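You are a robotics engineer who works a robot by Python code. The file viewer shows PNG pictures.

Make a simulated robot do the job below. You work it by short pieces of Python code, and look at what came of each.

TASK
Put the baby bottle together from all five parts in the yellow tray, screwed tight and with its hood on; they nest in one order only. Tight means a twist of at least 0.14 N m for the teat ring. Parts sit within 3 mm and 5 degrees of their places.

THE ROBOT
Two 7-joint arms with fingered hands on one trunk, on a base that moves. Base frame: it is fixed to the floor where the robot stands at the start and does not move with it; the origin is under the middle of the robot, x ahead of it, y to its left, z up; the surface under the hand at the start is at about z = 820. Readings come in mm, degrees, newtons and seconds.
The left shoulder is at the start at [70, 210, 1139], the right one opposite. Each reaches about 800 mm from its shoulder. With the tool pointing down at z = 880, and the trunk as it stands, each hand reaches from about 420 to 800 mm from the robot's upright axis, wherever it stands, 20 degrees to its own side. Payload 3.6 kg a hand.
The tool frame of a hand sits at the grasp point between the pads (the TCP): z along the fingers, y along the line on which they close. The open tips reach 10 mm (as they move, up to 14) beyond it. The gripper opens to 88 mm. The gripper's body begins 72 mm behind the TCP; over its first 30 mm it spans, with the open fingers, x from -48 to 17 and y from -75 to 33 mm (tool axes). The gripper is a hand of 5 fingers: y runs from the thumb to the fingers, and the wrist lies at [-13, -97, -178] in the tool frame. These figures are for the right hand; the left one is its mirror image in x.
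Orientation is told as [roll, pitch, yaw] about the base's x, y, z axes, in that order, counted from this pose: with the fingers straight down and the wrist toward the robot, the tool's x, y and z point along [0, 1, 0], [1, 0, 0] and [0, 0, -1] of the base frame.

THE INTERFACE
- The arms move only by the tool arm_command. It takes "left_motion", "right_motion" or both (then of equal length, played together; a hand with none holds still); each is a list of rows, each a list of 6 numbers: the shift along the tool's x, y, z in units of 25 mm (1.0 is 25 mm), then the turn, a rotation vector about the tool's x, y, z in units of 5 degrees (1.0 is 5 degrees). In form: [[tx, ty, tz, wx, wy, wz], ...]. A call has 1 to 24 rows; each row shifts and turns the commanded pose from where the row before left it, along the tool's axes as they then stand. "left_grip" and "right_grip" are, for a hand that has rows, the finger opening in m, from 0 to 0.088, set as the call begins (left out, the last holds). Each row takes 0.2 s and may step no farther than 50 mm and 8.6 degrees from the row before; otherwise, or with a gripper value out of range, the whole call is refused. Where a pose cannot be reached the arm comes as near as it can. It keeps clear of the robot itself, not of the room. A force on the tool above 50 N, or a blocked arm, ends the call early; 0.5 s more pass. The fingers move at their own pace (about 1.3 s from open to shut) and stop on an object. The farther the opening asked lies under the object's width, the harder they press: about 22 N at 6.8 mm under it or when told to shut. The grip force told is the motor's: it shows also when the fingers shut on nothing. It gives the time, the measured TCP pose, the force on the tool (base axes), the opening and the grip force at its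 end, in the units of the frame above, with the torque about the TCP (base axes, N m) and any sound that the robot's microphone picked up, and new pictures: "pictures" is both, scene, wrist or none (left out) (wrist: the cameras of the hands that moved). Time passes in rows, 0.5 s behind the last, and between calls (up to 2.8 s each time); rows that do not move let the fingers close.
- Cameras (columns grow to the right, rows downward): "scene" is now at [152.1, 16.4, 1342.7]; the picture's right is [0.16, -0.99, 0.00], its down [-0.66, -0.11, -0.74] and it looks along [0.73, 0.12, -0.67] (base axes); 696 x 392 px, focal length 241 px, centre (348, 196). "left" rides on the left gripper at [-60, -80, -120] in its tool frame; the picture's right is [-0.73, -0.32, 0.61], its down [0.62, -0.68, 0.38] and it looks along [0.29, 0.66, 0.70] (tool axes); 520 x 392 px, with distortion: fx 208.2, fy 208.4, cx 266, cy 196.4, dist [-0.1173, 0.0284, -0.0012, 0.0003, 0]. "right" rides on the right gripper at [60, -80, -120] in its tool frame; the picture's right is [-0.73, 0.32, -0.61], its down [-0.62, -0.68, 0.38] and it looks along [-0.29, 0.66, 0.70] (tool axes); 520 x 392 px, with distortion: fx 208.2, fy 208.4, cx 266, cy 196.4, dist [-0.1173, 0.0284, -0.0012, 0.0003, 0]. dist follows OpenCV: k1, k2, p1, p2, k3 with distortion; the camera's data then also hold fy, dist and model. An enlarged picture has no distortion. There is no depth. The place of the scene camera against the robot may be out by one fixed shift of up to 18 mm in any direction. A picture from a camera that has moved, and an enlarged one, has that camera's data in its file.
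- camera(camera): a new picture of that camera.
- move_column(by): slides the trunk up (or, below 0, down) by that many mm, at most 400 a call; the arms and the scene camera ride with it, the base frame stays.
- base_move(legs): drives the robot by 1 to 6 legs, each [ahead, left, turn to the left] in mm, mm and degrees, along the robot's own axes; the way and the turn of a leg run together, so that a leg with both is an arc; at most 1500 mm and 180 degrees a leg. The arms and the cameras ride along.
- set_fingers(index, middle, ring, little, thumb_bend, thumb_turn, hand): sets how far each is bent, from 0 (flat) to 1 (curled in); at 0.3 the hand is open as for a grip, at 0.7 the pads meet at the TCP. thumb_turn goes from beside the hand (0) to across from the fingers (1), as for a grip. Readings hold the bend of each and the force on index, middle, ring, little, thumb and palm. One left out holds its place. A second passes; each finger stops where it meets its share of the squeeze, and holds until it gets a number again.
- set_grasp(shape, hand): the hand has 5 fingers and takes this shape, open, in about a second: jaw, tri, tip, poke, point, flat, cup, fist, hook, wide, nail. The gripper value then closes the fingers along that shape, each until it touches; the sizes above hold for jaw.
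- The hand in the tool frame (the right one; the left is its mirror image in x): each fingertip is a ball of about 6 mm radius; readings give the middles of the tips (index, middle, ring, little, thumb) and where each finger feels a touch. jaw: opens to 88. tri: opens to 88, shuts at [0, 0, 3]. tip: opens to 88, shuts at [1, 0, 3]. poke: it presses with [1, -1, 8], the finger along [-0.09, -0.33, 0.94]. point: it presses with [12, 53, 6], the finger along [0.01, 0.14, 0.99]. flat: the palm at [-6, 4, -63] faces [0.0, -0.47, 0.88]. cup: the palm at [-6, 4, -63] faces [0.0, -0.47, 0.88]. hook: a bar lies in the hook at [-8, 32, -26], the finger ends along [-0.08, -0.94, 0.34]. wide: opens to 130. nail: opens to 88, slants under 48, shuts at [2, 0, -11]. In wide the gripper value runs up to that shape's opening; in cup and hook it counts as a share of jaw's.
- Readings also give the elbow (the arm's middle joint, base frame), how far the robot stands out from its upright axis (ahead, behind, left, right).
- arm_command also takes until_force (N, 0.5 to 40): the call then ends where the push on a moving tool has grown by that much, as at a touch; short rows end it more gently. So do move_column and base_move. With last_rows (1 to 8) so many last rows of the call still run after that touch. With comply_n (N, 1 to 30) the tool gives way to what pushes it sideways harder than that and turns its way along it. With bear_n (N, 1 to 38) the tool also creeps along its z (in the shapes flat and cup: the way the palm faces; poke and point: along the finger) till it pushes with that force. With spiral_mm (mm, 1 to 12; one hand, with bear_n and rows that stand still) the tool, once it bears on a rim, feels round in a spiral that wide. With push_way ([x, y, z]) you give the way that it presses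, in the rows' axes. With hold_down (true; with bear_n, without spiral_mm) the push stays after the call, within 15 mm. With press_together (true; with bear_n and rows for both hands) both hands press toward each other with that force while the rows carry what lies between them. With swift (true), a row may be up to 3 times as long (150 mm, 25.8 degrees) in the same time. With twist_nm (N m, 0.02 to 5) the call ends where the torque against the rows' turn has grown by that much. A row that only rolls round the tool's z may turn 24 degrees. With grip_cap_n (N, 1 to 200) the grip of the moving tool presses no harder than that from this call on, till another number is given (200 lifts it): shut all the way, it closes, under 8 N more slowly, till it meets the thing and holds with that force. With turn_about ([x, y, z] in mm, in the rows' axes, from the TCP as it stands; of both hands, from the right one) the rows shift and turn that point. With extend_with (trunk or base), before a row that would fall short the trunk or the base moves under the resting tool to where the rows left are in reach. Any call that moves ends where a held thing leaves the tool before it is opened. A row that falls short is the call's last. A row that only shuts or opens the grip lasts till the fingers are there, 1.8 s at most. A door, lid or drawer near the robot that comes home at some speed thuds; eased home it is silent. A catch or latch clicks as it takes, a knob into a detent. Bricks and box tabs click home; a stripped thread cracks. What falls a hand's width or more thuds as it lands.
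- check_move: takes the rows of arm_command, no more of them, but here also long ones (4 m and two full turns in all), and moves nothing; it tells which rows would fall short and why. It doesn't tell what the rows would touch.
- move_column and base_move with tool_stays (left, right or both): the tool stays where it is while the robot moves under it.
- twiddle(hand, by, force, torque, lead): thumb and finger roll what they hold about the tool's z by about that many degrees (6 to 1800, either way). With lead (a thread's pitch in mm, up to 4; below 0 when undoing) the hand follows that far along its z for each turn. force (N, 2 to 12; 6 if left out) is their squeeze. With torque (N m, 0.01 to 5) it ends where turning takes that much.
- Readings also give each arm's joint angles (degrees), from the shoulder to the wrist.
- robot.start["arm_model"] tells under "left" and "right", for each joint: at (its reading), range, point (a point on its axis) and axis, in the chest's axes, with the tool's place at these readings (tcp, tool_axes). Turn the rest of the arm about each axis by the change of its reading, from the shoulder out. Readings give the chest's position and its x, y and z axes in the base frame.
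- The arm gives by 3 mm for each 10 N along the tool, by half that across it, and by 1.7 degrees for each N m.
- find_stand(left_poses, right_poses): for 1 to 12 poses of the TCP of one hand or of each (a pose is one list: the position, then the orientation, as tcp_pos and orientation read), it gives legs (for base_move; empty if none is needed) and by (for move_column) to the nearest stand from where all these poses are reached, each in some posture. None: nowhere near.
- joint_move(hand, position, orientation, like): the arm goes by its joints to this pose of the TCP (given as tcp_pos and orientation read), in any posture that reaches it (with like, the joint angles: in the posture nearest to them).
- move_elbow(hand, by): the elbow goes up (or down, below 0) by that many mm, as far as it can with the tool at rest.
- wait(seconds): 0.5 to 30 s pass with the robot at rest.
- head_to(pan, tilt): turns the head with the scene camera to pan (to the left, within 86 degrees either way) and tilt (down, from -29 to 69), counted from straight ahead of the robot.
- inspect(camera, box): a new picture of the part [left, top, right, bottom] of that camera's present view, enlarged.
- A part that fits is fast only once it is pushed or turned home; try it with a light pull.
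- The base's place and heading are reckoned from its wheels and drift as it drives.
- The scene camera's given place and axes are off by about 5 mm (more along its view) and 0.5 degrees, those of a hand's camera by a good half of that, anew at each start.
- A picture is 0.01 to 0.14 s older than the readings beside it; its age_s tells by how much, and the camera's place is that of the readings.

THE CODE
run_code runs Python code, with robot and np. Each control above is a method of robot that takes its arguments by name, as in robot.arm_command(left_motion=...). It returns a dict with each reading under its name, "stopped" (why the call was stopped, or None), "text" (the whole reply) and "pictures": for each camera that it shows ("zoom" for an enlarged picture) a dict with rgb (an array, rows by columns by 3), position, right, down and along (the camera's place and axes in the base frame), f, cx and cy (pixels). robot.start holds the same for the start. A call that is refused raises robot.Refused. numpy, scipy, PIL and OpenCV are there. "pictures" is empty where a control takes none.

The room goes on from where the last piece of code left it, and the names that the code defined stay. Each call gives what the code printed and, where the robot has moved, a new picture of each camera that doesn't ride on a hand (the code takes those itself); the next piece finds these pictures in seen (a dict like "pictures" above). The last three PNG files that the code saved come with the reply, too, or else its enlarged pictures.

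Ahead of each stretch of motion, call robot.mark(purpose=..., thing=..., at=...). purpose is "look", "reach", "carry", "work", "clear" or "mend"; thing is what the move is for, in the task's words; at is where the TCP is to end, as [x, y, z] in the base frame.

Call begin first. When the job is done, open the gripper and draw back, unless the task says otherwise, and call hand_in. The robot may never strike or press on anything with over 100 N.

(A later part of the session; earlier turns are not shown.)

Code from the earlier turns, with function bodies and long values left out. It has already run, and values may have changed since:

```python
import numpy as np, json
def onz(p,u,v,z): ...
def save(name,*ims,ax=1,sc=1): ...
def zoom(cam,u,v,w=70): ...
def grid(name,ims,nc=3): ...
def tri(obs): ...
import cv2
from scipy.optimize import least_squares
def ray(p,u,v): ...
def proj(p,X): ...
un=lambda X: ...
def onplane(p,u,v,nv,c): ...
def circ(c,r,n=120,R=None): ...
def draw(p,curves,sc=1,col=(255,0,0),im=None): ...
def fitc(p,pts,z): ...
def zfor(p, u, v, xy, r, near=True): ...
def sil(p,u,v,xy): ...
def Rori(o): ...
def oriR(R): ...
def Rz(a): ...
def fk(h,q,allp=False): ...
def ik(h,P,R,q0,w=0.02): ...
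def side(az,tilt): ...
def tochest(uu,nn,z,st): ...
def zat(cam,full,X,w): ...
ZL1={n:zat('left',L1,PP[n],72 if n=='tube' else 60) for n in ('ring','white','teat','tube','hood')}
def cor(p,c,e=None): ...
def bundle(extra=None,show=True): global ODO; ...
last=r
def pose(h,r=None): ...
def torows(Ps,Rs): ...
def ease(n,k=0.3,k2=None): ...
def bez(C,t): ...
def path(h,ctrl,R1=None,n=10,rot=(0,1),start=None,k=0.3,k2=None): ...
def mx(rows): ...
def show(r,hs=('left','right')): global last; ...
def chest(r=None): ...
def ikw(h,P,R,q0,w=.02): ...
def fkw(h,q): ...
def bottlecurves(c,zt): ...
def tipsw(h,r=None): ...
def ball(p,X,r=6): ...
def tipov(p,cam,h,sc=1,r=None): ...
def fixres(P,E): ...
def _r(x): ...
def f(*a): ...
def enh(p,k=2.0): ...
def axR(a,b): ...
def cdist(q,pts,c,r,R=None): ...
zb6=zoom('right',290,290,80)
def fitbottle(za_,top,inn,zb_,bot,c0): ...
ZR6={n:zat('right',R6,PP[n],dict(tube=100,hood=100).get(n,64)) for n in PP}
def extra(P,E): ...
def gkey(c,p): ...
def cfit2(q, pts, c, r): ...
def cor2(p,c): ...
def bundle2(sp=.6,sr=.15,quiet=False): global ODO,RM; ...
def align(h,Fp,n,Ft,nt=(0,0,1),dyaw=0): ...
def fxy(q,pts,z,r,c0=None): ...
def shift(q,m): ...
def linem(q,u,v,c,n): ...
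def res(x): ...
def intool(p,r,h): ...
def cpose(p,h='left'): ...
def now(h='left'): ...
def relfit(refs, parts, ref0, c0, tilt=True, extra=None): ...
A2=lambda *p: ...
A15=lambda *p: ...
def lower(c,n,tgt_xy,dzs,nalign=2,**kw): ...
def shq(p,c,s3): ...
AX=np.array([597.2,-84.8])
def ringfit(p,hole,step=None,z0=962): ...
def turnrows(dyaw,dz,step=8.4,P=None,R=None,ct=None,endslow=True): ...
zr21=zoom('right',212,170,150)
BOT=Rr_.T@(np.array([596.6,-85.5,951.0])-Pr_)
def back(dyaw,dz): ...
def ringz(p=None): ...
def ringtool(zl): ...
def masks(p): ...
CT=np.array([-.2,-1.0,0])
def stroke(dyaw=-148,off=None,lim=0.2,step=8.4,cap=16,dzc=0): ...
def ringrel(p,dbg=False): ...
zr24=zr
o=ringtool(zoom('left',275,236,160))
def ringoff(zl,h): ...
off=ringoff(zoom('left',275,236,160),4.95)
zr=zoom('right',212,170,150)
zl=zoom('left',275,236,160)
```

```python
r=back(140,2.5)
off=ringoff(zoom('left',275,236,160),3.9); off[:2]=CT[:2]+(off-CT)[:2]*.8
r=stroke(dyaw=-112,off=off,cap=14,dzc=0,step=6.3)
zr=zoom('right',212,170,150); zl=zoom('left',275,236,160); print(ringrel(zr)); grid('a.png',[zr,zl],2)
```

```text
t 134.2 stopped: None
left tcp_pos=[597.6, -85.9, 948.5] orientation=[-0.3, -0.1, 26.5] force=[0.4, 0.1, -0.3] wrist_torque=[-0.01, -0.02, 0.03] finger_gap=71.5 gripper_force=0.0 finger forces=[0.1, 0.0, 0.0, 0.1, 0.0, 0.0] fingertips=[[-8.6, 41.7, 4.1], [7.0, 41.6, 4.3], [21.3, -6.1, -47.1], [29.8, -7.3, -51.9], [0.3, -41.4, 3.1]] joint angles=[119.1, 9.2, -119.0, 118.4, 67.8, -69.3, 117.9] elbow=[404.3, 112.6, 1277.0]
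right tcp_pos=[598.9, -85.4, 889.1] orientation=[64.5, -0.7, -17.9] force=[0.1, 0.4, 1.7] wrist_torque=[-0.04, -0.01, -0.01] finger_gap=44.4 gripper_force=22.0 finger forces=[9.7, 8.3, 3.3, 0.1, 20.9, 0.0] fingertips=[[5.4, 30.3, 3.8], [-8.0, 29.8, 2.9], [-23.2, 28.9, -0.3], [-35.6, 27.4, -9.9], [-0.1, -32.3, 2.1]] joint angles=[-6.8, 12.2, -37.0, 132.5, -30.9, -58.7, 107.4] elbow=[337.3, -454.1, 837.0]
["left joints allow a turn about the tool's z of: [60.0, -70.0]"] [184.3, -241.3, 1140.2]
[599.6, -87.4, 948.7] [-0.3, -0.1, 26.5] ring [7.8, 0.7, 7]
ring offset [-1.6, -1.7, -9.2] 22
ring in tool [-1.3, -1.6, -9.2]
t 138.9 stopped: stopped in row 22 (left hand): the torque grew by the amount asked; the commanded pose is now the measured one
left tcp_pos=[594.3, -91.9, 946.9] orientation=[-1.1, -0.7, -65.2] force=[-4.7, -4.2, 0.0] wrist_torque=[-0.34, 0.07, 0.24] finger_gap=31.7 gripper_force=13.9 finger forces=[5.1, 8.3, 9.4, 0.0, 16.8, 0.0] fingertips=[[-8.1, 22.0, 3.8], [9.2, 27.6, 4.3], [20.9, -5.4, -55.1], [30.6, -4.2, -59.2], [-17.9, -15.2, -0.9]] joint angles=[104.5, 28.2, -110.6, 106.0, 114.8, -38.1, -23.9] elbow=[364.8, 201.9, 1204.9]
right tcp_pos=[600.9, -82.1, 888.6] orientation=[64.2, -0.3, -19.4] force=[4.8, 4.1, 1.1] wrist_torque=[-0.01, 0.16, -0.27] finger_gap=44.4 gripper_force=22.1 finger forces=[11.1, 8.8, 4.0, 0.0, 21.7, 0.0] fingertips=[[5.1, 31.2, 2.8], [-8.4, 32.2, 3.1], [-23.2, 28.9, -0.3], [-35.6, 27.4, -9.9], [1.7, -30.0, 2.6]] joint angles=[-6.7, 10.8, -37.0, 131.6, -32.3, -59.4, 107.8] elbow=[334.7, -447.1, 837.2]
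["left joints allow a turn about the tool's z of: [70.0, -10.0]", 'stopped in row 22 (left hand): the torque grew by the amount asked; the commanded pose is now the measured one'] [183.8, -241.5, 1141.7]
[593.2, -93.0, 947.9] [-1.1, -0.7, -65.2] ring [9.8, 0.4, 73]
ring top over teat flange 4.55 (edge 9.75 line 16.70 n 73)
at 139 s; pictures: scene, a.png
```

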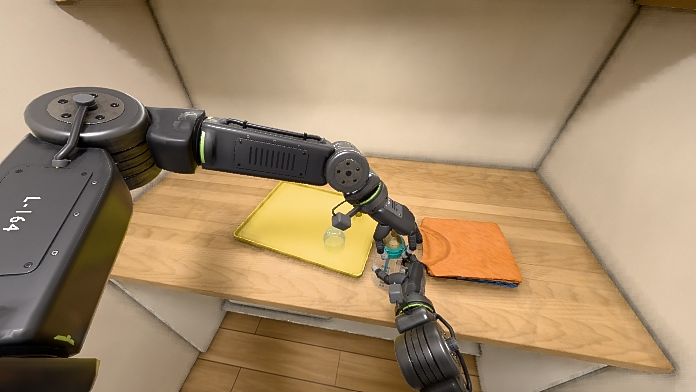

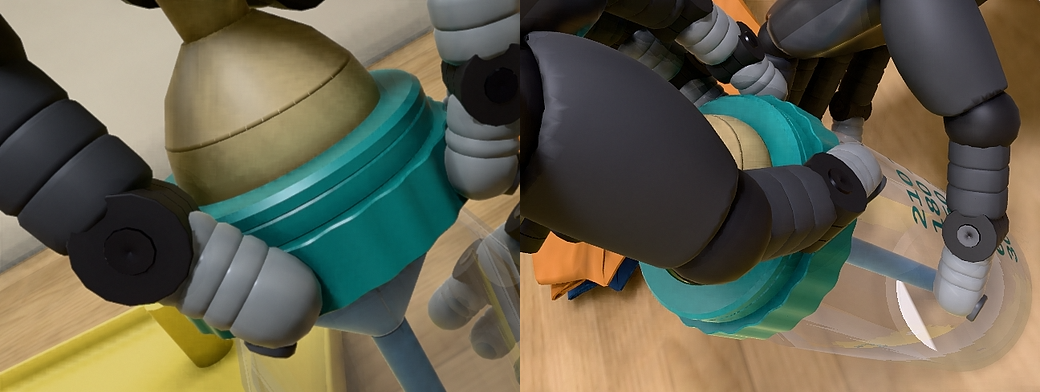

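```python
print(r['text'])
zr25=zoom('right',205,165,200); zl25=zoom('left',275,236,200); zs25=zat('scene',seen['scene'],[598,-85,940],100)
save('a.png',zr25['rgb'],sc=2); save('b.png',zl25['rgb'],sc=2); save('c.png',zs25['rgb'],sc=1.5)
```

```text
time_s: 138.9
left_tcp_pos: [594.3, -91.9, 946.9]
left_orientation: [-1.1, -0.7, -65.2]
left_force: [-4.7, -4.2, 0.0]
left_wrist_torque: [-0.34, 0.07, 0.24]
left_finger_gap: 31.7
left_gripper_force: 13.9
left_shape: tri
left_bend: [0.55, 0.5, 1.0, 1.0, 0.6, 0.9]
left_finger forces: [5.1, 8.3, 9.4, 0.0, 16.8, 0.0]
left_fingertips: [[-8.1, 22.0, 3.8], [9.2, 27.6, 4.3], [20.9, -5.4, -55.1], [30.6, -4.2, -59.2], [-17.9, -15.2, -0.9]]
left_touch: [[-5.6, 19.7, 3.9], [9.2, 23.7, 4.3], [17.7, -2.1, -38.8], -, [-14.7, -15.7, -1.0]]
left_joint angles: [104.5, 28.2, -110.6, 106.0, 114.8, -38.1, -23.9]
left_elbow: [364.8, 201.9, 1204.9]
right_tcp_pos: [600.9, -82.1, 888.6]
right_orientation: [64.2, -0.3, -19.4]
right_force: [4.8, 4.1, 1.1]
right_wrist_torque: [-0.01, 0.16, -0.27]
right_finger_gap: 44.4
right_gripper_force: 22.1
right_shape: jaw
right_bend: [0.47, 0.46, 0.49, 0.52, 0.55, 1.0]
right_finger forces: [11.1, 8.8, 4.0, 0.0, 21.7, 0.0]
right_fingertips: [[5.1, 31.2, 2.8], [-8.4, 32.2, 3.1], [-23.2, 28.9, -0.3], [-35.6, 27.4, -9.9], [1.7, -30.0, 2.6]]
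right_touch: [[4.3, 28.3, 1.6], [-8.9, 29.3, 3.8], [-21.8, 27.6, -0.1], -, [1.6, -28.0, -0.4]]
right_joint angles: [-6.7, 10.8, -37.0, 131.6, -32.3, -59.4, 107.8]
right_elbow: [334.7, -447.1, 837.2]
left joints allow a turn about the tool's z of: [70.0, -10.0]
trunk travel left (down, up): [-676.0, 264.0]
robot x, y, heading: [181.8, -241.2, 23.8]
stands out: [502.0, 267.0, 399.0, 323.0]
chest position: [183.8, -241.5, 1141.7]
chest axes: [[0.915, 0.4036, -0.0016], [-0.4036, 0.915, -0.0003], [0.0014, 0.001, 1.0]]
head pan, tilt: [9.1, 41.8]
stopped in row 22 (left hand): the torque grew by the amount asked; the commanded pose is now the measured one
at 139 s; pictures: a.png, b.png, c.png
```

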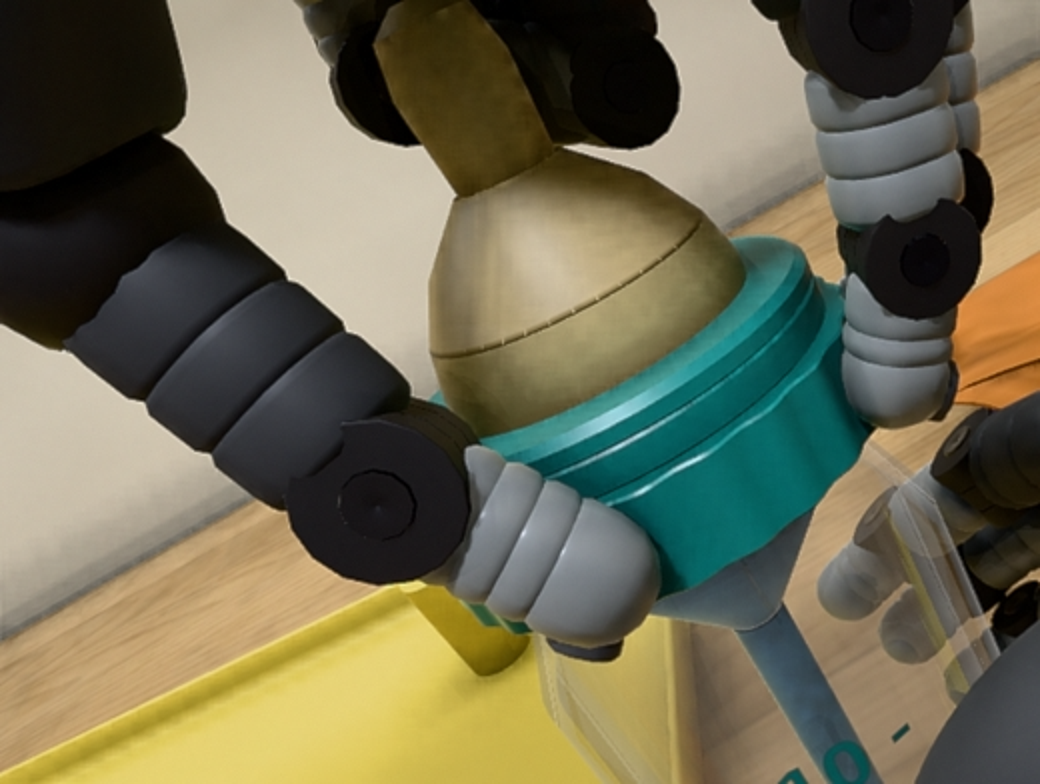

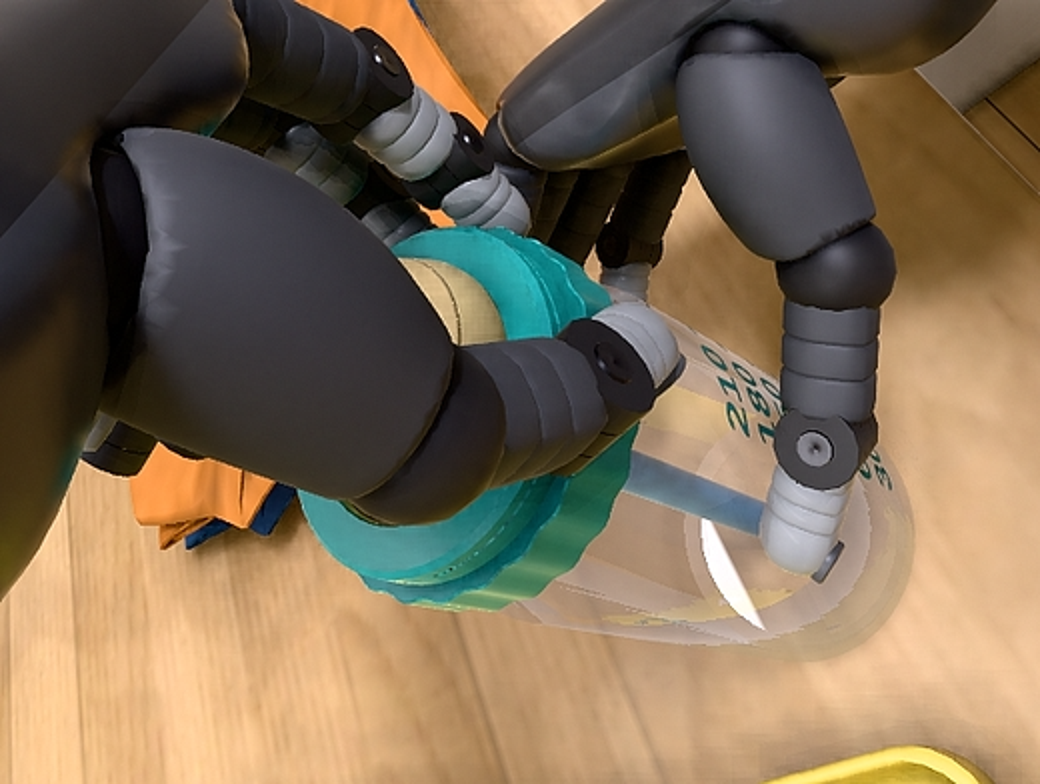

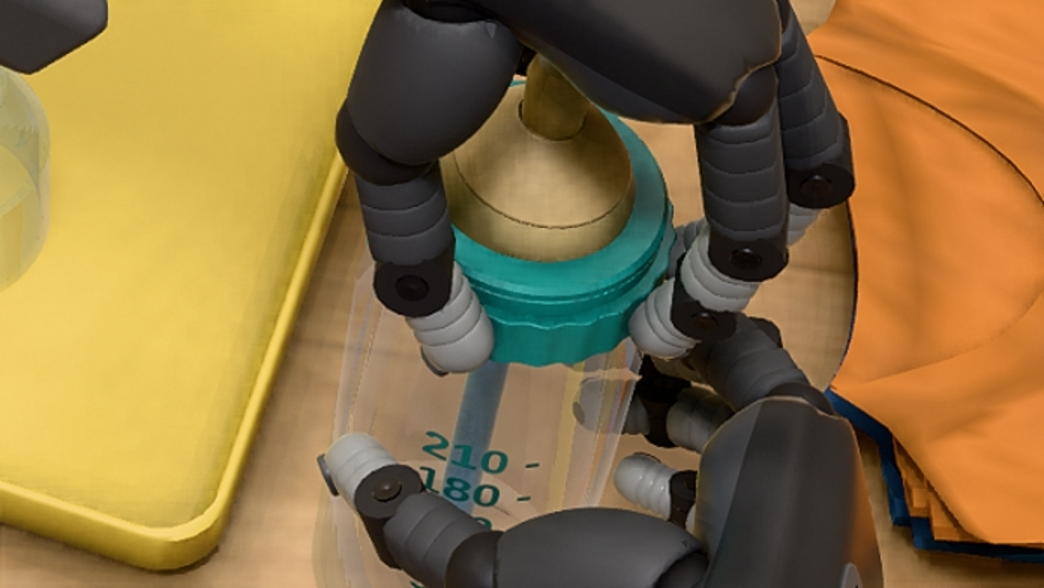

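```python
P,R=now(); R2=Rori([0,0,-65]); T=np.array([598.6,-85.3,948.5])-R2@[-3,-1,0]
robot.mark(purpose='mend',thing='teat ring',at=T.tolist())
Pl,Rl=path('left',[T],R2,n=5,start=(P,R))
r=robot.arm_command(left_motion=torows(Pl,Rl),left_grip=0.072); show(r); f(T,now()[0],oriR(now()[1]))
zr26=zoom('right',212,170,150); zl26=zoom('left',275,236,160); zs26=zat('scene',seen['scene'],[598,-85,940],100)
print(ringrel(zr26)); off=ringoff(zl26,3.5)
save('a.png',zr26['rgb'],sc=2); save('b.png',zl26['rgb'],sc=2); save('c.png',zs26['rgb'],sc=1.5)
```

```text
t 140.6 stopped: None
left tcp_pos=[604.7, -85.3, 949.7] orientation=[0.5, 0.5, -64.9] force=[-0.4, -0.5, -0.9] wrist_torque=[0.02, -0.01, -0.01] finger_gap=72.3 gripper_force=0.1 finger forces=[0.0, 0.0, 0.0, 0.1, 0.0, 0.0] fingertips=[[-7.7, 42.3, 2.8], [6.2, 41.6, 2.5], [20.9, -5.3, -47.8], [31.0, -7.0, -52.7], [-0.3, -42.6, 1.5]] joint angles=[104.7, 28.0, -110.4, 104.3, 114.1, -39.5, -24.8] elbow=[367.7, 200.6, 1204.9]
right tcp_pos=[599.2, -82.2, 889.6] orientation=[64.3, -0.3, -18.7] force=[-0.4, 0.6, 3.7] wrist_torque=[0.04, 0.07, -0.05] finger_gap=44.8 gripper_force=22.5 finger forces=[9.2, 7.8, 3.7, 0.0, 21.0, 0.0] fingertips=[[5.8, 29.6, 2.6], [-8.4, 32.2, 3.1], [-22.8, 31.5, -0.1], [-35.6, 27.4, -9.9], [-2.5, -31.6, 1.2]] joint angles=[-6.8, 11.2, -37.0, 132.0, -31.6, -59.2, 107.6] elbow=[333.3, -449.2, 835.0]
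["left joints allow a turn about the tool's z of: [70.0, -20.0]"] [184.0, -241.5, 1141.8]
[601.7, -84.9, 948.5] [603.3, -81.4, 949.6] [0.5, 0.6, -64.9]
ring top over teat flange 3.63 (edge 4.23 line 12.10 n 80)
ring offset [-8.5, -1.4, -7.9] 30
at 141 s; pictures: scene, a.png, b.png, c.png
```

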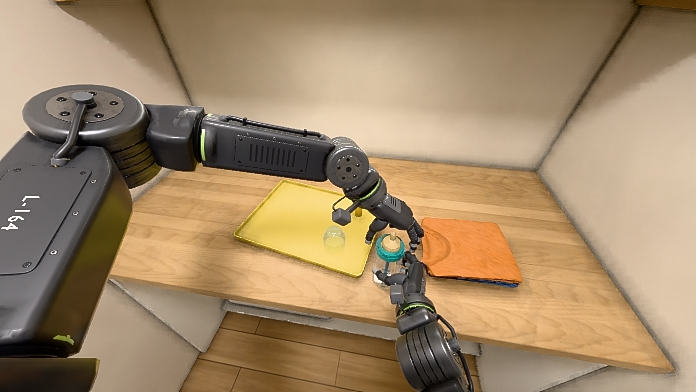

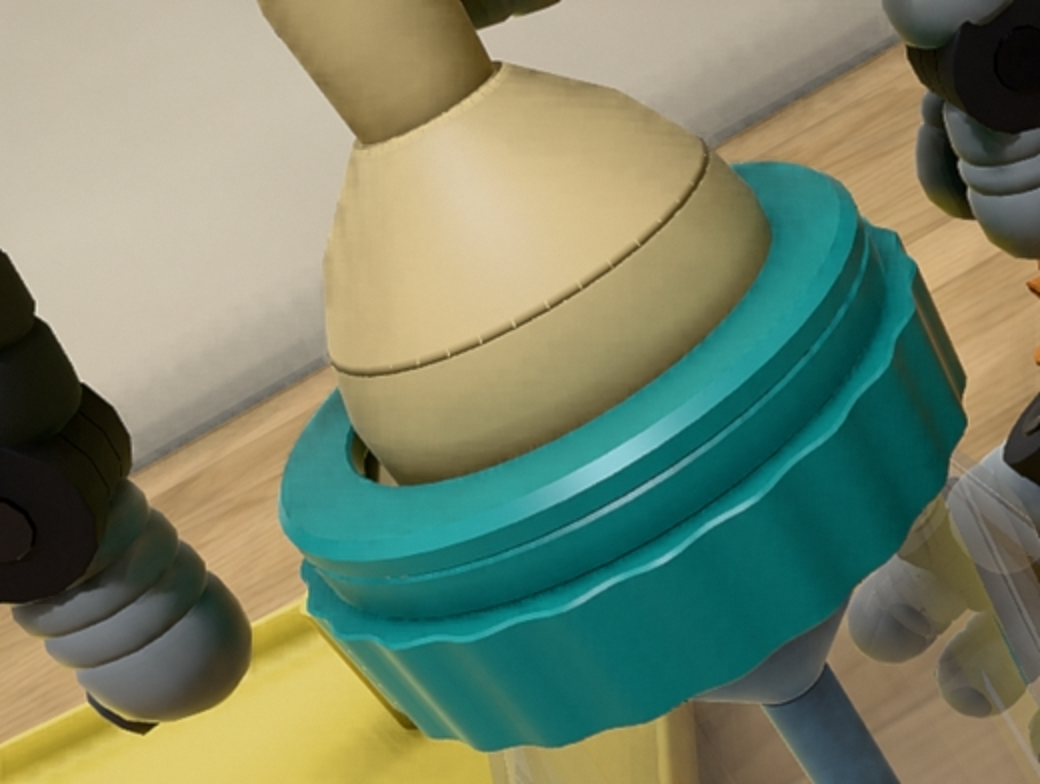

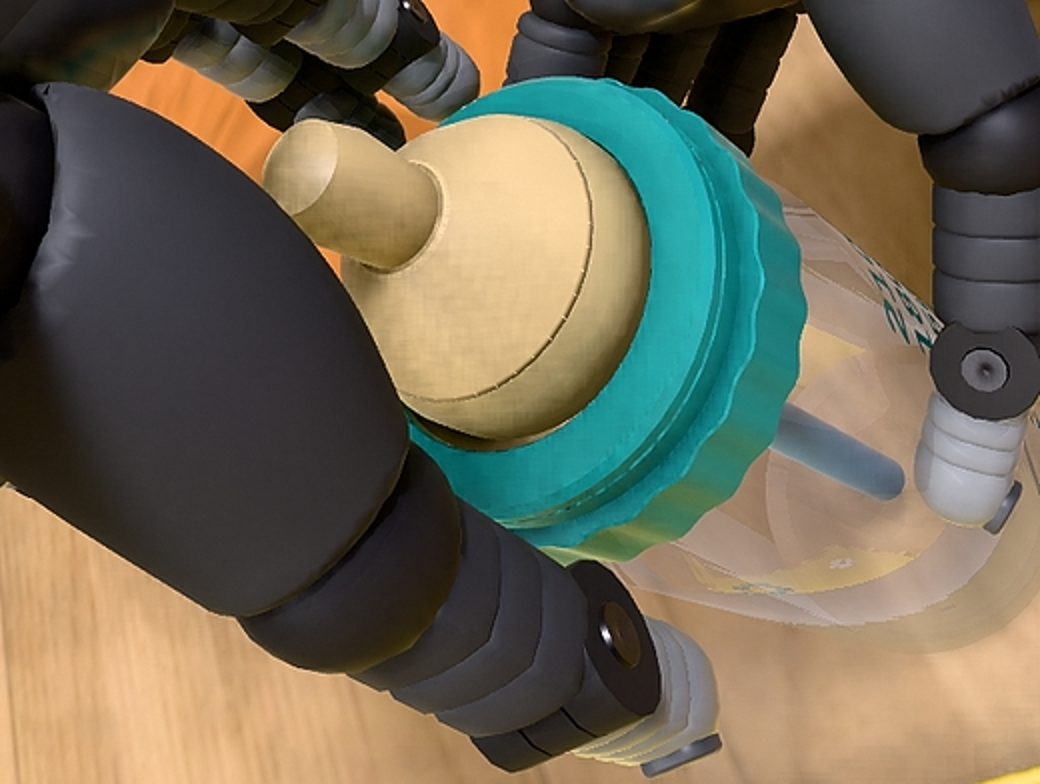

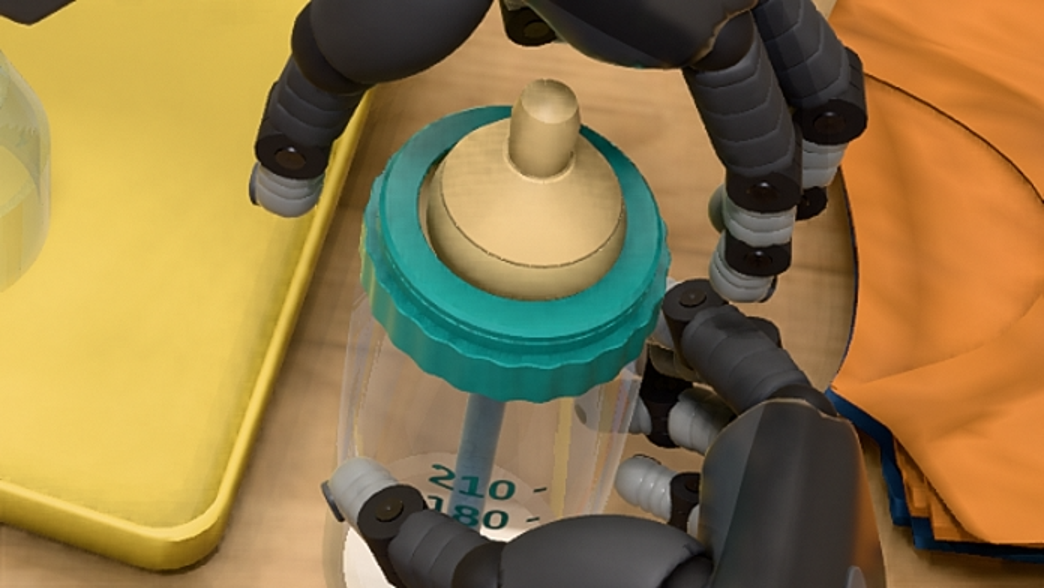

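```python
zb26=zoom('right',290,290,80); save('a.png',enh(zb26)['rgb'],sc=2)
x=ringfit(zr26,A2((347,455),(360,476),(400,486),(460,478),(540,446),(620,400),(700,337),(755,275),(772,238),(350,428)),A2((320,590),(350,612),(400,621),(480,611),(560,582),(660,525),(760,447),(840,365),(883,290)),957)
ql=cor(zl26,'left'); h=A2((560,120),(610,150),(643,205),(651,280),(630,355),(585,412),(530,443),(480,450),(440,440),(412,416))
s_=least_squares(lambda x:cdist(ql,h,x[:3],19,axR(*x[3:])),np.r_[AX,957,0,0],x_scale=[1,1,1,.01,.01]); f('left',s_.x[:3],np.degrees(s_.x[3:]),s_.fun)
qs=cor(zs26,'scene'); f('scene hole',fitc(qs,A15((416,205),(430,165),(480,125),(600,140),(625,225),(590,285),(530,300),(470,285),(430,250)),957),'tip',onz(qs,547/1.5,97/1.5,992),'tip left',onz(ql,299/2,167/2,992))
```

```text
ring top [594.9, -86.8, 958.9] tilt [0.2, 0.8] [-0.0, -0.2, -0.0, 0.3, 0.3, 0.2, 0.2, 0.3, 0.6, 0.3, 0.3, -0.1, -0.0, 0.2, 0.2, -0.2, -0.6, -0.6, -0.1]
left [594.3, -83.9, 961.0] [-1.9, 5.3] [0.0, -0.0, -0.0, -0.0, 0.1, -0.0, -0.1, 0.0, 0.2, -0.1]
scene hole [[599.0, -85.9], 20.7, 1.2] tip [596.4, -86.7, 992.0] tip left [595.9, -86.1, 992.0]
at 141 s; pictures: a.png
```

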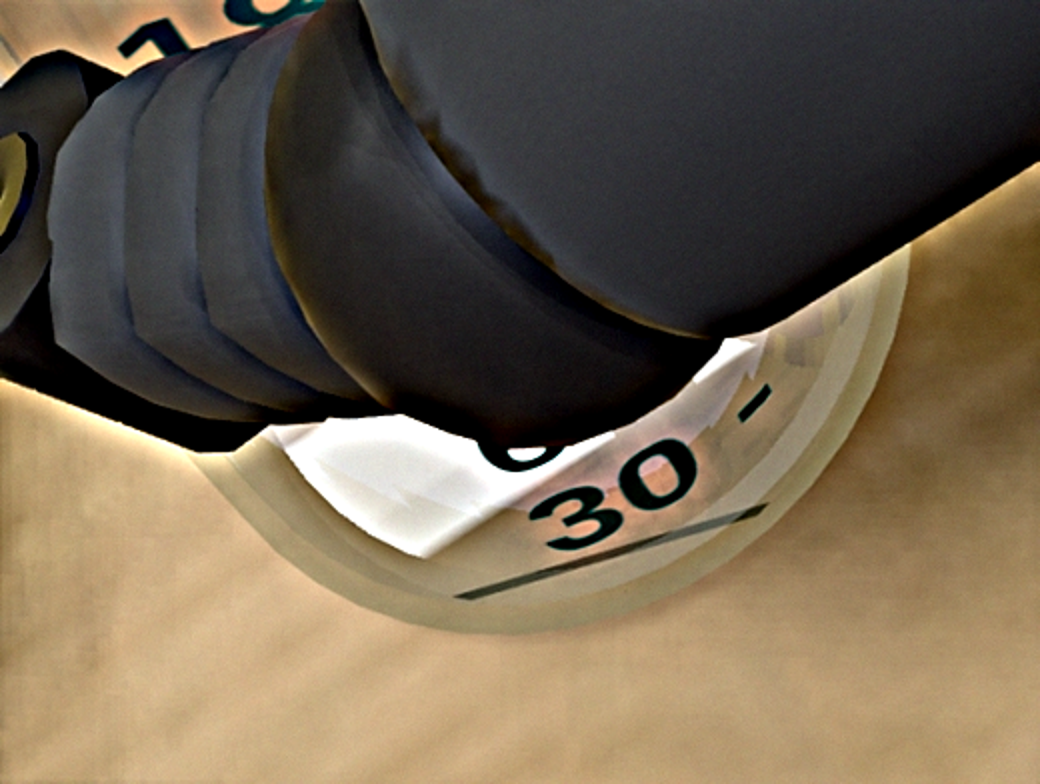

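```python
def basefit(p,pts):
    q=cor(p,'right'); s_=least_squares(lambda c:cdist(q,pts,c,28.4),[598,-85,825]); s2=least_squares(lambda c:cdist(q,pts,np.r_[c,825.5],28.4),[598,-85]); f('base',s_.x,'at z',s2.x,s2.fun)
basefit(zb6,A2((240,565),(340,625),(470,643),(600,620),(700,565),(790,470),(850,350)))
basefit(zb26,A2((290,568),(390,618),(500,633),(620,615),(730,560),(820,470),(880,370),(908,270)))
f(cpose(zb26,'right')[0],oriR(cpose(zb26,'right')[1]),cpose(zb6,'right')[0],oriR(cpose(zb6,'right')[1]))
```

```text
base [597.2, -84.7, 827.1] at z [597.9, -84.3] [0.2, -0.0, -0.3, 0.0, 0.1, 0.0, 0.0]
base [596.9, -87.0, 831.5] at z [599.3, -85.6] [0.5, 0.0, -0.3, -0.1, -0.0, -0.2, 0.1, 0.4]
[600.3, -83.6, 890.7] [64.3, 0.0, -18.7] [599.3, -84.7, 889.3] [64.4, -0.5, -17.8]
at 141 s; pictures: none, as the robot has not moved
```

```python
robot.mark(purpose='work',thing='teat ring',at=[600,-84,948])
P,R=now(); P2=P+R@[-4.5,0,0]+[0,0,-.5]; R2=Rori([0,0,-65])
r=robot.arm_command(left_motion=torows([P,(P+P2)/2,P2],[R,R,R2])+[[0]*6]*6,left_grip=0.0,grip_cap_n=20); show(r); print(r.get('left_touch'))
za=zoom('right',212,170,150)
def twist(dy,n,piv=8,dx=0,lim=.35):
    P,R=now(); C=P+R@[-2,piv,0]; a=np.linspace(0,1,n+1)
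    rows=torows([C+Rz(dy*t)@(P-C)+R@[dx*t,0,0] for t in a],[Rz(dy*t)@R for t in a])
    r=robot.arm_command(left_motion=rows,twist_nm=lim); show(r); print(r.get('left_touch')); f(now()[0],oriR(now()[1])); return r
r=twist(-9,5)
zb=zoom('right',212,170,150); print(ringrel(za),ringrel(zb)); save('a.png',za['rgb'],zb['rgb'],sc=1.5)
```

```text
t 142.8 stopped: None
left tcp_pos=[601.6, -84.8, 949.1] orientation=[-0.1, 0.0, -65.0] force=[0.1, 0.6, 0.6] wrist_torque=[0.09, 0.04, -0.01] finger_gap=46.2 gripper_force=19.6 finger forces=[10.3, 8.9, 0.0, 0.1, 19.2, 0.0] fingertips=[[-7.3, 31.7, 3.5], [8.1, 29.5, 2.6], [20.9, -6.2, -53.1], [29.6, -5.7, -57.9], [-0.5, -31.7, 3.2]] joint angles=[104.6, 28.4, -110.4, 105.2, 114.0, -39.0, -24.1] elbow=[364.6, 201.7, 1203.6]
right tcp_pos=[600.5, -83.5, 889.2] orientation=[64.3, -0.5, -18.8] force=[-1.1, -0.4, -0.5] wrist_torque=[-0.02, -0.08, -0.03] finger_gap=44.8 gripper_force=22.0 finger forces=[9.9, 7.5, 3.2, 0.1, 20.8, 0.1] fingertips=[[5.8, 29.6, 2.6], [-8.4, 32.2, 3.1], [-22.8, 31.5, -0.1], [-35.6, 27.4, -9.9], [0.2, -30.5, 2.1]] joint angles=[-6.9, 11.3, -37.0, 131.9, -32.0, -58.9, 107.6] elbow=[334.8, -451.2, 835.9]
["left joints allow a turn about the tool's z of: [70.0, -20.0]"] [183.2, -240.2, 1142.0]
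[[-6.6, 29.4, 2.7], [6.3, 28.2, 3.8], None, None, [1.1, -28.7, 2.6]]
t 144.4 stopped: None
left tcp_pos=[602.8, -84.4, 949.7] orientation=[-0.1, 0.0, -73.5] force=[2.3, 0.2, 2.1] wrist_torque=[0.06, 0.07, 0.33] finger_gap=46.6 gripper_force=19.9 finger forces=[10.1, 10.4, 0.0, 0.0, 19.4, 0.0] fingertips=[[-7.2, 31.0, 2.0], [8.8, 30.2, 3.1], [21.0, -3.1, -55.0], [30.1, -4.0, -58.0], [-2.6, -32.0, 3.3]] joint angles=[100.3, 27.8, -105.5, 100.7, 118.9, -46.1, -37.1] elbow=[368.4, 199.8, 1185.9]
right tcp_pos=[600.7, -83.3, 888.7] orientation=[64.2, -0.8, -19.2] force=[-1.0, 0.6, -2.6] wrist_torque=[-0.13, -0.1, -0.31] finger_gap=44.2 gripper_force=22.1 finger forces=[9.0, 7.7, 3.0, 0.0, 21.3, 0.0] fingertips=[[4.9, 29.7, 3.1], [-8.4, 32.2, 3.1], [-22.8, 30.8, 0.4], [-35.6, 27.4, -9.9], [0.9, -31.7, 1.8]] joint angles=[-7.0, 11.0, -37.1, 131.7, -32.8, -59.0, 107.8] elbow=[334.7, -447.3, 837.1]
["left joints allow a turn about the tool's z of: [60.0, -20.0]"] [183.2, -240.1, 1142.0]
[[-6.2, 29.3, 3.9], [7.2, 26.6, 2.7], None, None, [-2.0, -28.7, 3.3]]
[601.3, -83.7, 949.3] [-0.2, 0.1, -73.5]
ring top over teat flange 3.94 (edge 5.59 line 13.15 n 78) ring top over teat flange 4.05 (edge 6.85 line 14.30 n 78)
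at 144 s; pictures: scene, a.png
```

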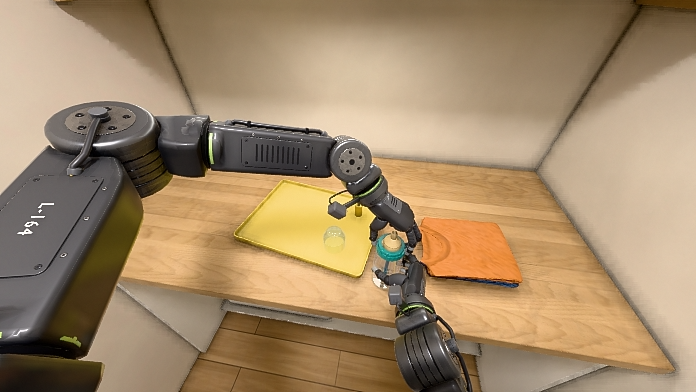

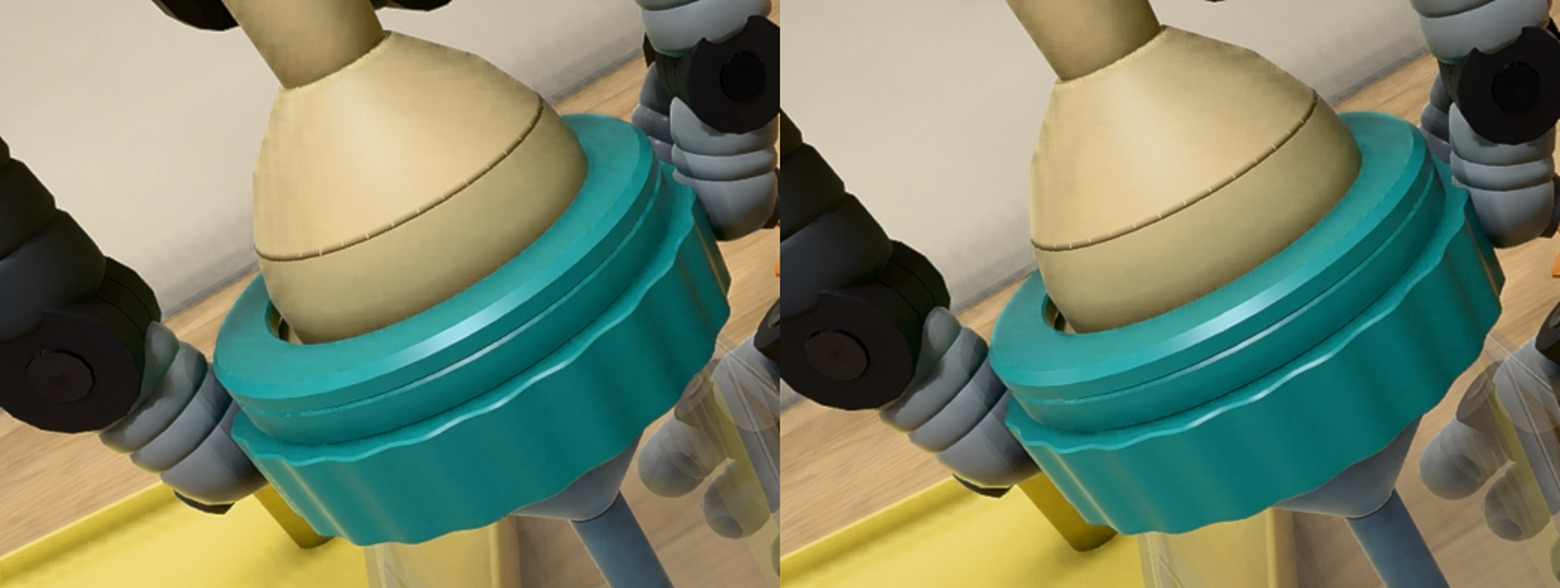

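```python
save('a.png',enh(ZR6['hood'],1.5)['rgb'],sc=2); 
zh=zat('scene',seen['scene'],[617,70,858],60); save('b.png',enh(zh,1.5)['rgb'],sc=1.5)
save('c.png',enh(ZL1['hood'],1.5)['rgb'],sc=2)
```

```text
at 144 s; pictures: a.png, b.png, c.png
```

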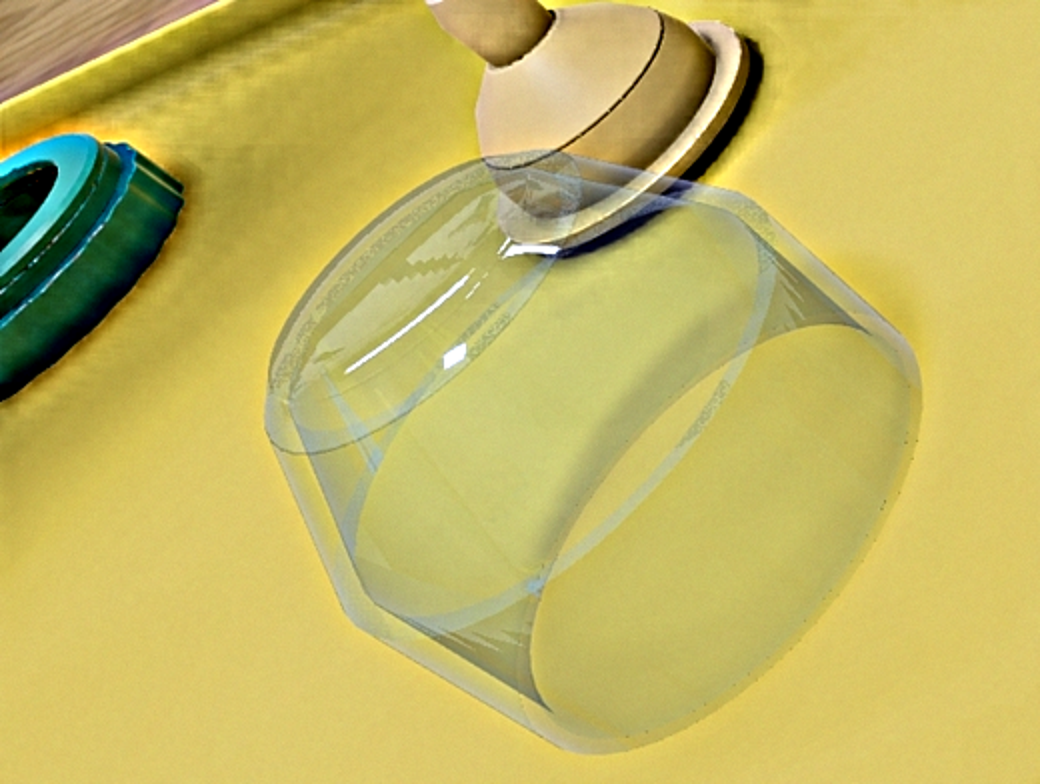

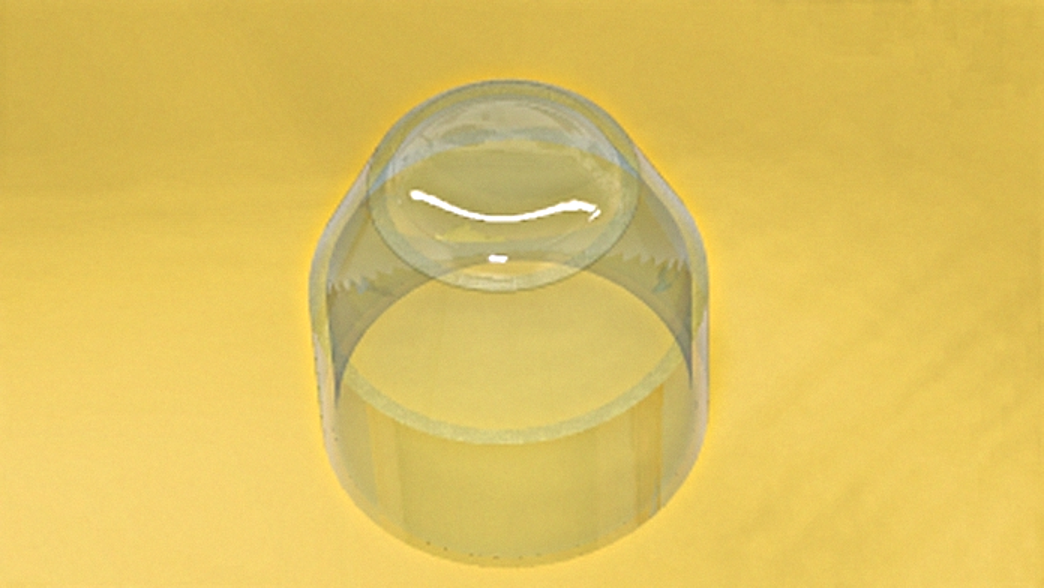

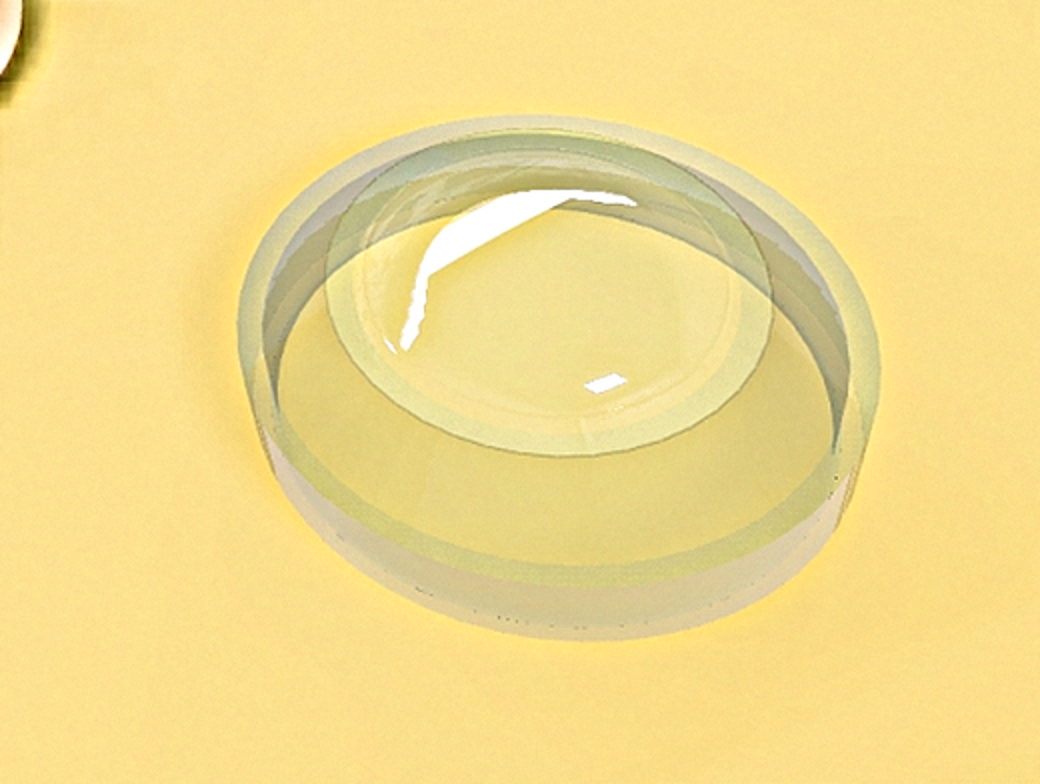

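```python
qa,qb,qc=cor2(ZR6['hood'],'right'),cor(zh,'scene'),cor2(ZL1['hood'],'left')
top=[(qa,A2((266,425),(300,453),(370,433),(450,372),(520,305),(578,200),(550,152))),(qb,A15((367,190),(400,255),(500,292),(600,255),(639,185),(505,80))),(qc,A2((327,280),(400,400),(560,457),(720,400),(774,300),(700,175),(540,128),(390,170)))]
mid=[(qa,A2((355,622),(440,635),(540,592),(640,505),(730,390),(775,270),(745,197))),(qb,A15((309,300),(350,380),(420,428),(500,444),(600,425),(680,365),(710,285))),(qc,A2((237,330),(300,190),(420,130),(550,115),(720,155),(840,260),(881,370),(810,500),(700,567),(580,586),(430,550),(300,465)))]
bot=[(qa,A2((600,753),(690,725),(790,645),(870,545),(915,440),(921,390))),(qb,A15((335,480),(400,540),(510,567),(620,540),(690,470))),(qc,A2((320,540),(430,610),(580,641),(720,615),(810,560)))]
def res(x):
    o=[]
    for S_,r_,z in((top,x[2],x[3]),(mid,x[4],x[5]),(bot,x[6],x[7])):
        for q,p in S_: o.append(cdist(q,p,np.r_[x[:2],z],r_))
    return np.concatenate(o)
s_=least_squares(res,[617,70,19,880,29,855,29,825]); f(s_.x,s_.fun.std()*10); HX=s_.x
f([sil(qa,u/2,v/2,HX[:2]) for u,v in[(380,235),(330,290),(440,180)]])
# where the curled fingers lie, for clearance
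zc=zoom('right',170,120,170); save('a.png',zc['rgb'],sc=2)
```

```text
[616.8, 67.7, 19.6, 877.4, 29.3, 854.9, 29.7, 825.6] 4.4
[[1.2, 886.4], [5.7, 885.8], [9.0, 886.4]]
at 144 s; pictures: a.png
```

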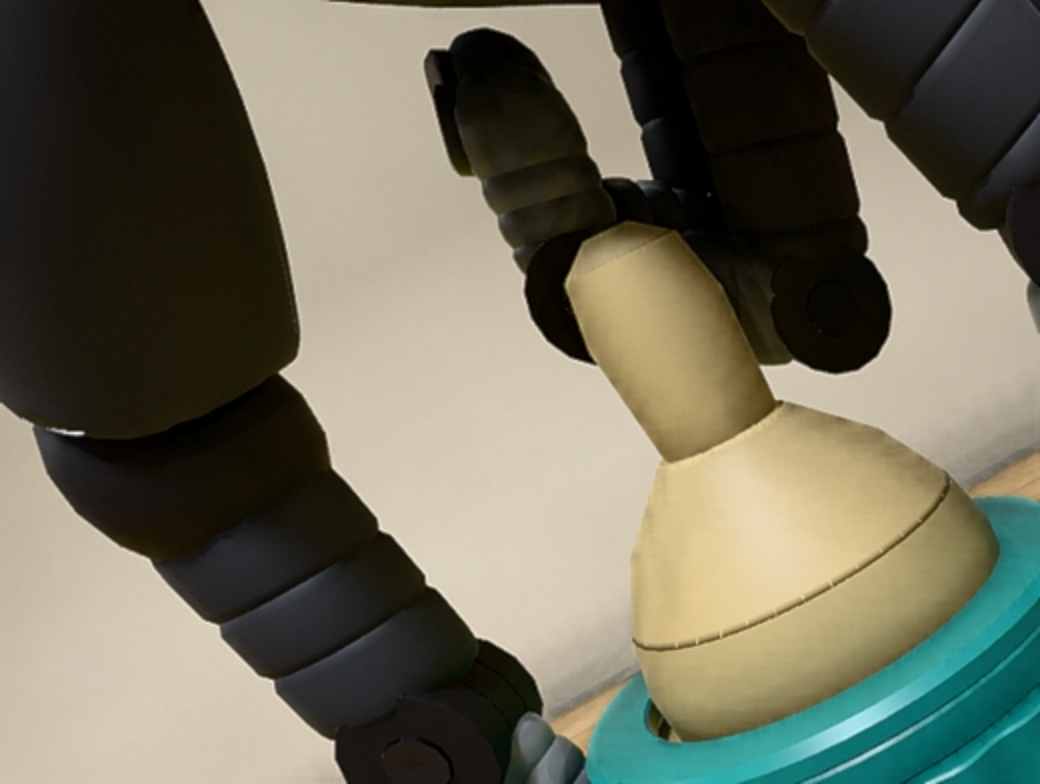

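```python
YH=-35; RH=Rori([0,0,YH]); GH=np.r_[HX[:2],851.5]-RH@[2,-1,0]
robot.mark(purpose='reach',thing='hood',at=GH.tolist())
P,R=now()
Pl,Rl=path('left',[P+[0,0,90],P+[5,25,80],GH+[0,-15,200],GH+[0,0,56]],RH,n=15,rot=(.2,.9),start=(P,R))
rl=[[0]*6]*3+torows(Pl,Rl); print(mx(rl)); c=robot.check_move(left_motion=rl)['text']; print(c); f([(np.linalg.norm(p[:2]-P[:2]),p[2]) for p in Pl])
```

```text
(np.float64(21.76551125934454), np.float64(4.375327638726992))
every row is in reach
left fingertips at the last pose, as now bent (base frame): [[641.0, 40.0, 903.0], [649.0, 54.0, 903.0], [628.0, 83.0, 961.0], [634.0, 92.0, 965.0], [591.0, 80.0, 903.0]]
[[0.0, 949.3], [0.1, 956.5], [0.7, 970.3], [3.4, 988.7], [11.8, 1008.2], [28.9, 1021.2], [50.2, 1024.8], [71.7, 1021.6], [91.8, 1013.3], [109.4, 1000.6], [123.9, 984.3], [134.9, 965.5], [142.5, 945.7], [146.9, 927.7], [149.1, 914.4], [149.9, 907.5]]
at 144 s; pictures: scene
```

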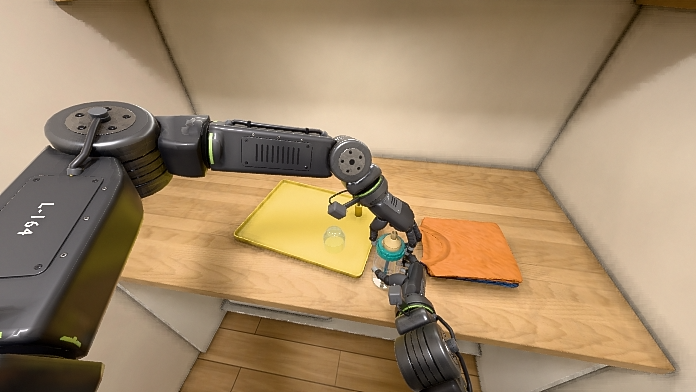

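```python
r=robot.arm_command(left_motion=rl,left_grip=0.078); show(r); Ptri,Rtri=now(); f(Ptri,oriR(Rtri))
r=robot.set_grasp(shape='jaw',hand='left'); show(r,['left'])
L27=robot.camera(camera='left')['pictures']['left']; f('cam-derived',cpose(L27)[0],'in tool',intool(L27,last,'left')[0])
zl27=zat('left',L27,[617,68,855],130); zr27=zoom('right',212,165,150); zs27=zat('scene',robot.camera(camera='scene')['pictures']['scene'],[598,-85,930],110)
print(ringrel(zoom('right',212,170,150)))
save('a.png',enh(zl27,1)['rgb'],sc=2); save('b.png',zr27['rgb'],sc=2); save('c.png',zs27['rgb'],sc=1.5)
```

```text
t 150.1 stopped: None
left tcp_pos=[619.6, 64.4, 906.5] orientation=[-0.2, -0.4, -35.7] force=[-0.9, 0.6, 0.1] wrist_torque=[0.01, -0.01, 0.0] finger_gap=79.1 gripper_force=0.1 finger forces=[0.2, 0.0, 0.0, 0.0, 0.1, 0.0] fingertips=[[-7.1, 45.6, 3.8], [6.4, 44.8, 4.6], [20.8, -6.2, -46.6], [30.1, -6.9, -51.8], [-0.1, -46.0, 3.5]] joint angles=[105.0, 43.1, -120.2, 102.9, 101.5, -31.2, -7.2] elbow=[302.6, 249.1, 1187.2]
right tcp_pos=[599.4, -83.0, 888.7] orientation=[64.2, -0.5, -18.8] force=[-0.8, 0.5, 1.9] wrist_torque=[-0.06, -0.03, 0.01] finger_gap=43.7 gripper_force=21.9 finger forces=[9.5, 7.8, 3.4, 0.0, 20.6, 0.0] fingertips=[[5.0, 29.9, 2.5], [-9.5, 31.5, 2.7], [-22.8, 30.8, 0.4], [-35.6, 27.4, -9.9], [0.2, -31.3, 2.2]] joint angles=[-6.7, 11.3, -37.0, 132.0, -31.7, -59.2, 107.4] elbow=[335.8, -452.2, 838.3]
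["left joints allow a turn about the tool's z of: [80.0, 0.0]"] [183.5, -240.7, 1140.2]
[619.4, 63.9, 908.2] [-0.2, -0.4, -35.7]
t 151.0 stopped: None
left tcp_pos=[619.6, 64.4, 906.5] orientation=[-0.2, -0.4, -35.7] force=[0.1, 0.1, 0.1] wrist_torque=[-0.05, 0.04, 0.01] finger_gap=86.9 gripper_force=0.0 finger forces=[0.0, 0.0, 0.0, 0.1, 0.1, 0.0] fingertips=[[-4.7, 48.5, 3.1], [9.4, 50.4, 3.5], [22.9, 42.4, 1.7], [36.2, 40.8, -13.0], [-0.5, -49.9, 1.2]] joint angles=[105.0, 43.1, -120.2, 102.9, 101.5, -31.2, -7.2] elbow=[302.6, 249.1, 1187.2]
[] [183.5, -240.7, 1140.2]
cam-derived [619.4, 63.9, 908.2] in tool [-58.2, -79.4, -120.5]
ring top over teat flange 4.04 (edge 6.64 line 14.10 n 79)
at 151 s; pictures: scene, a.png, b.png, c.png
```

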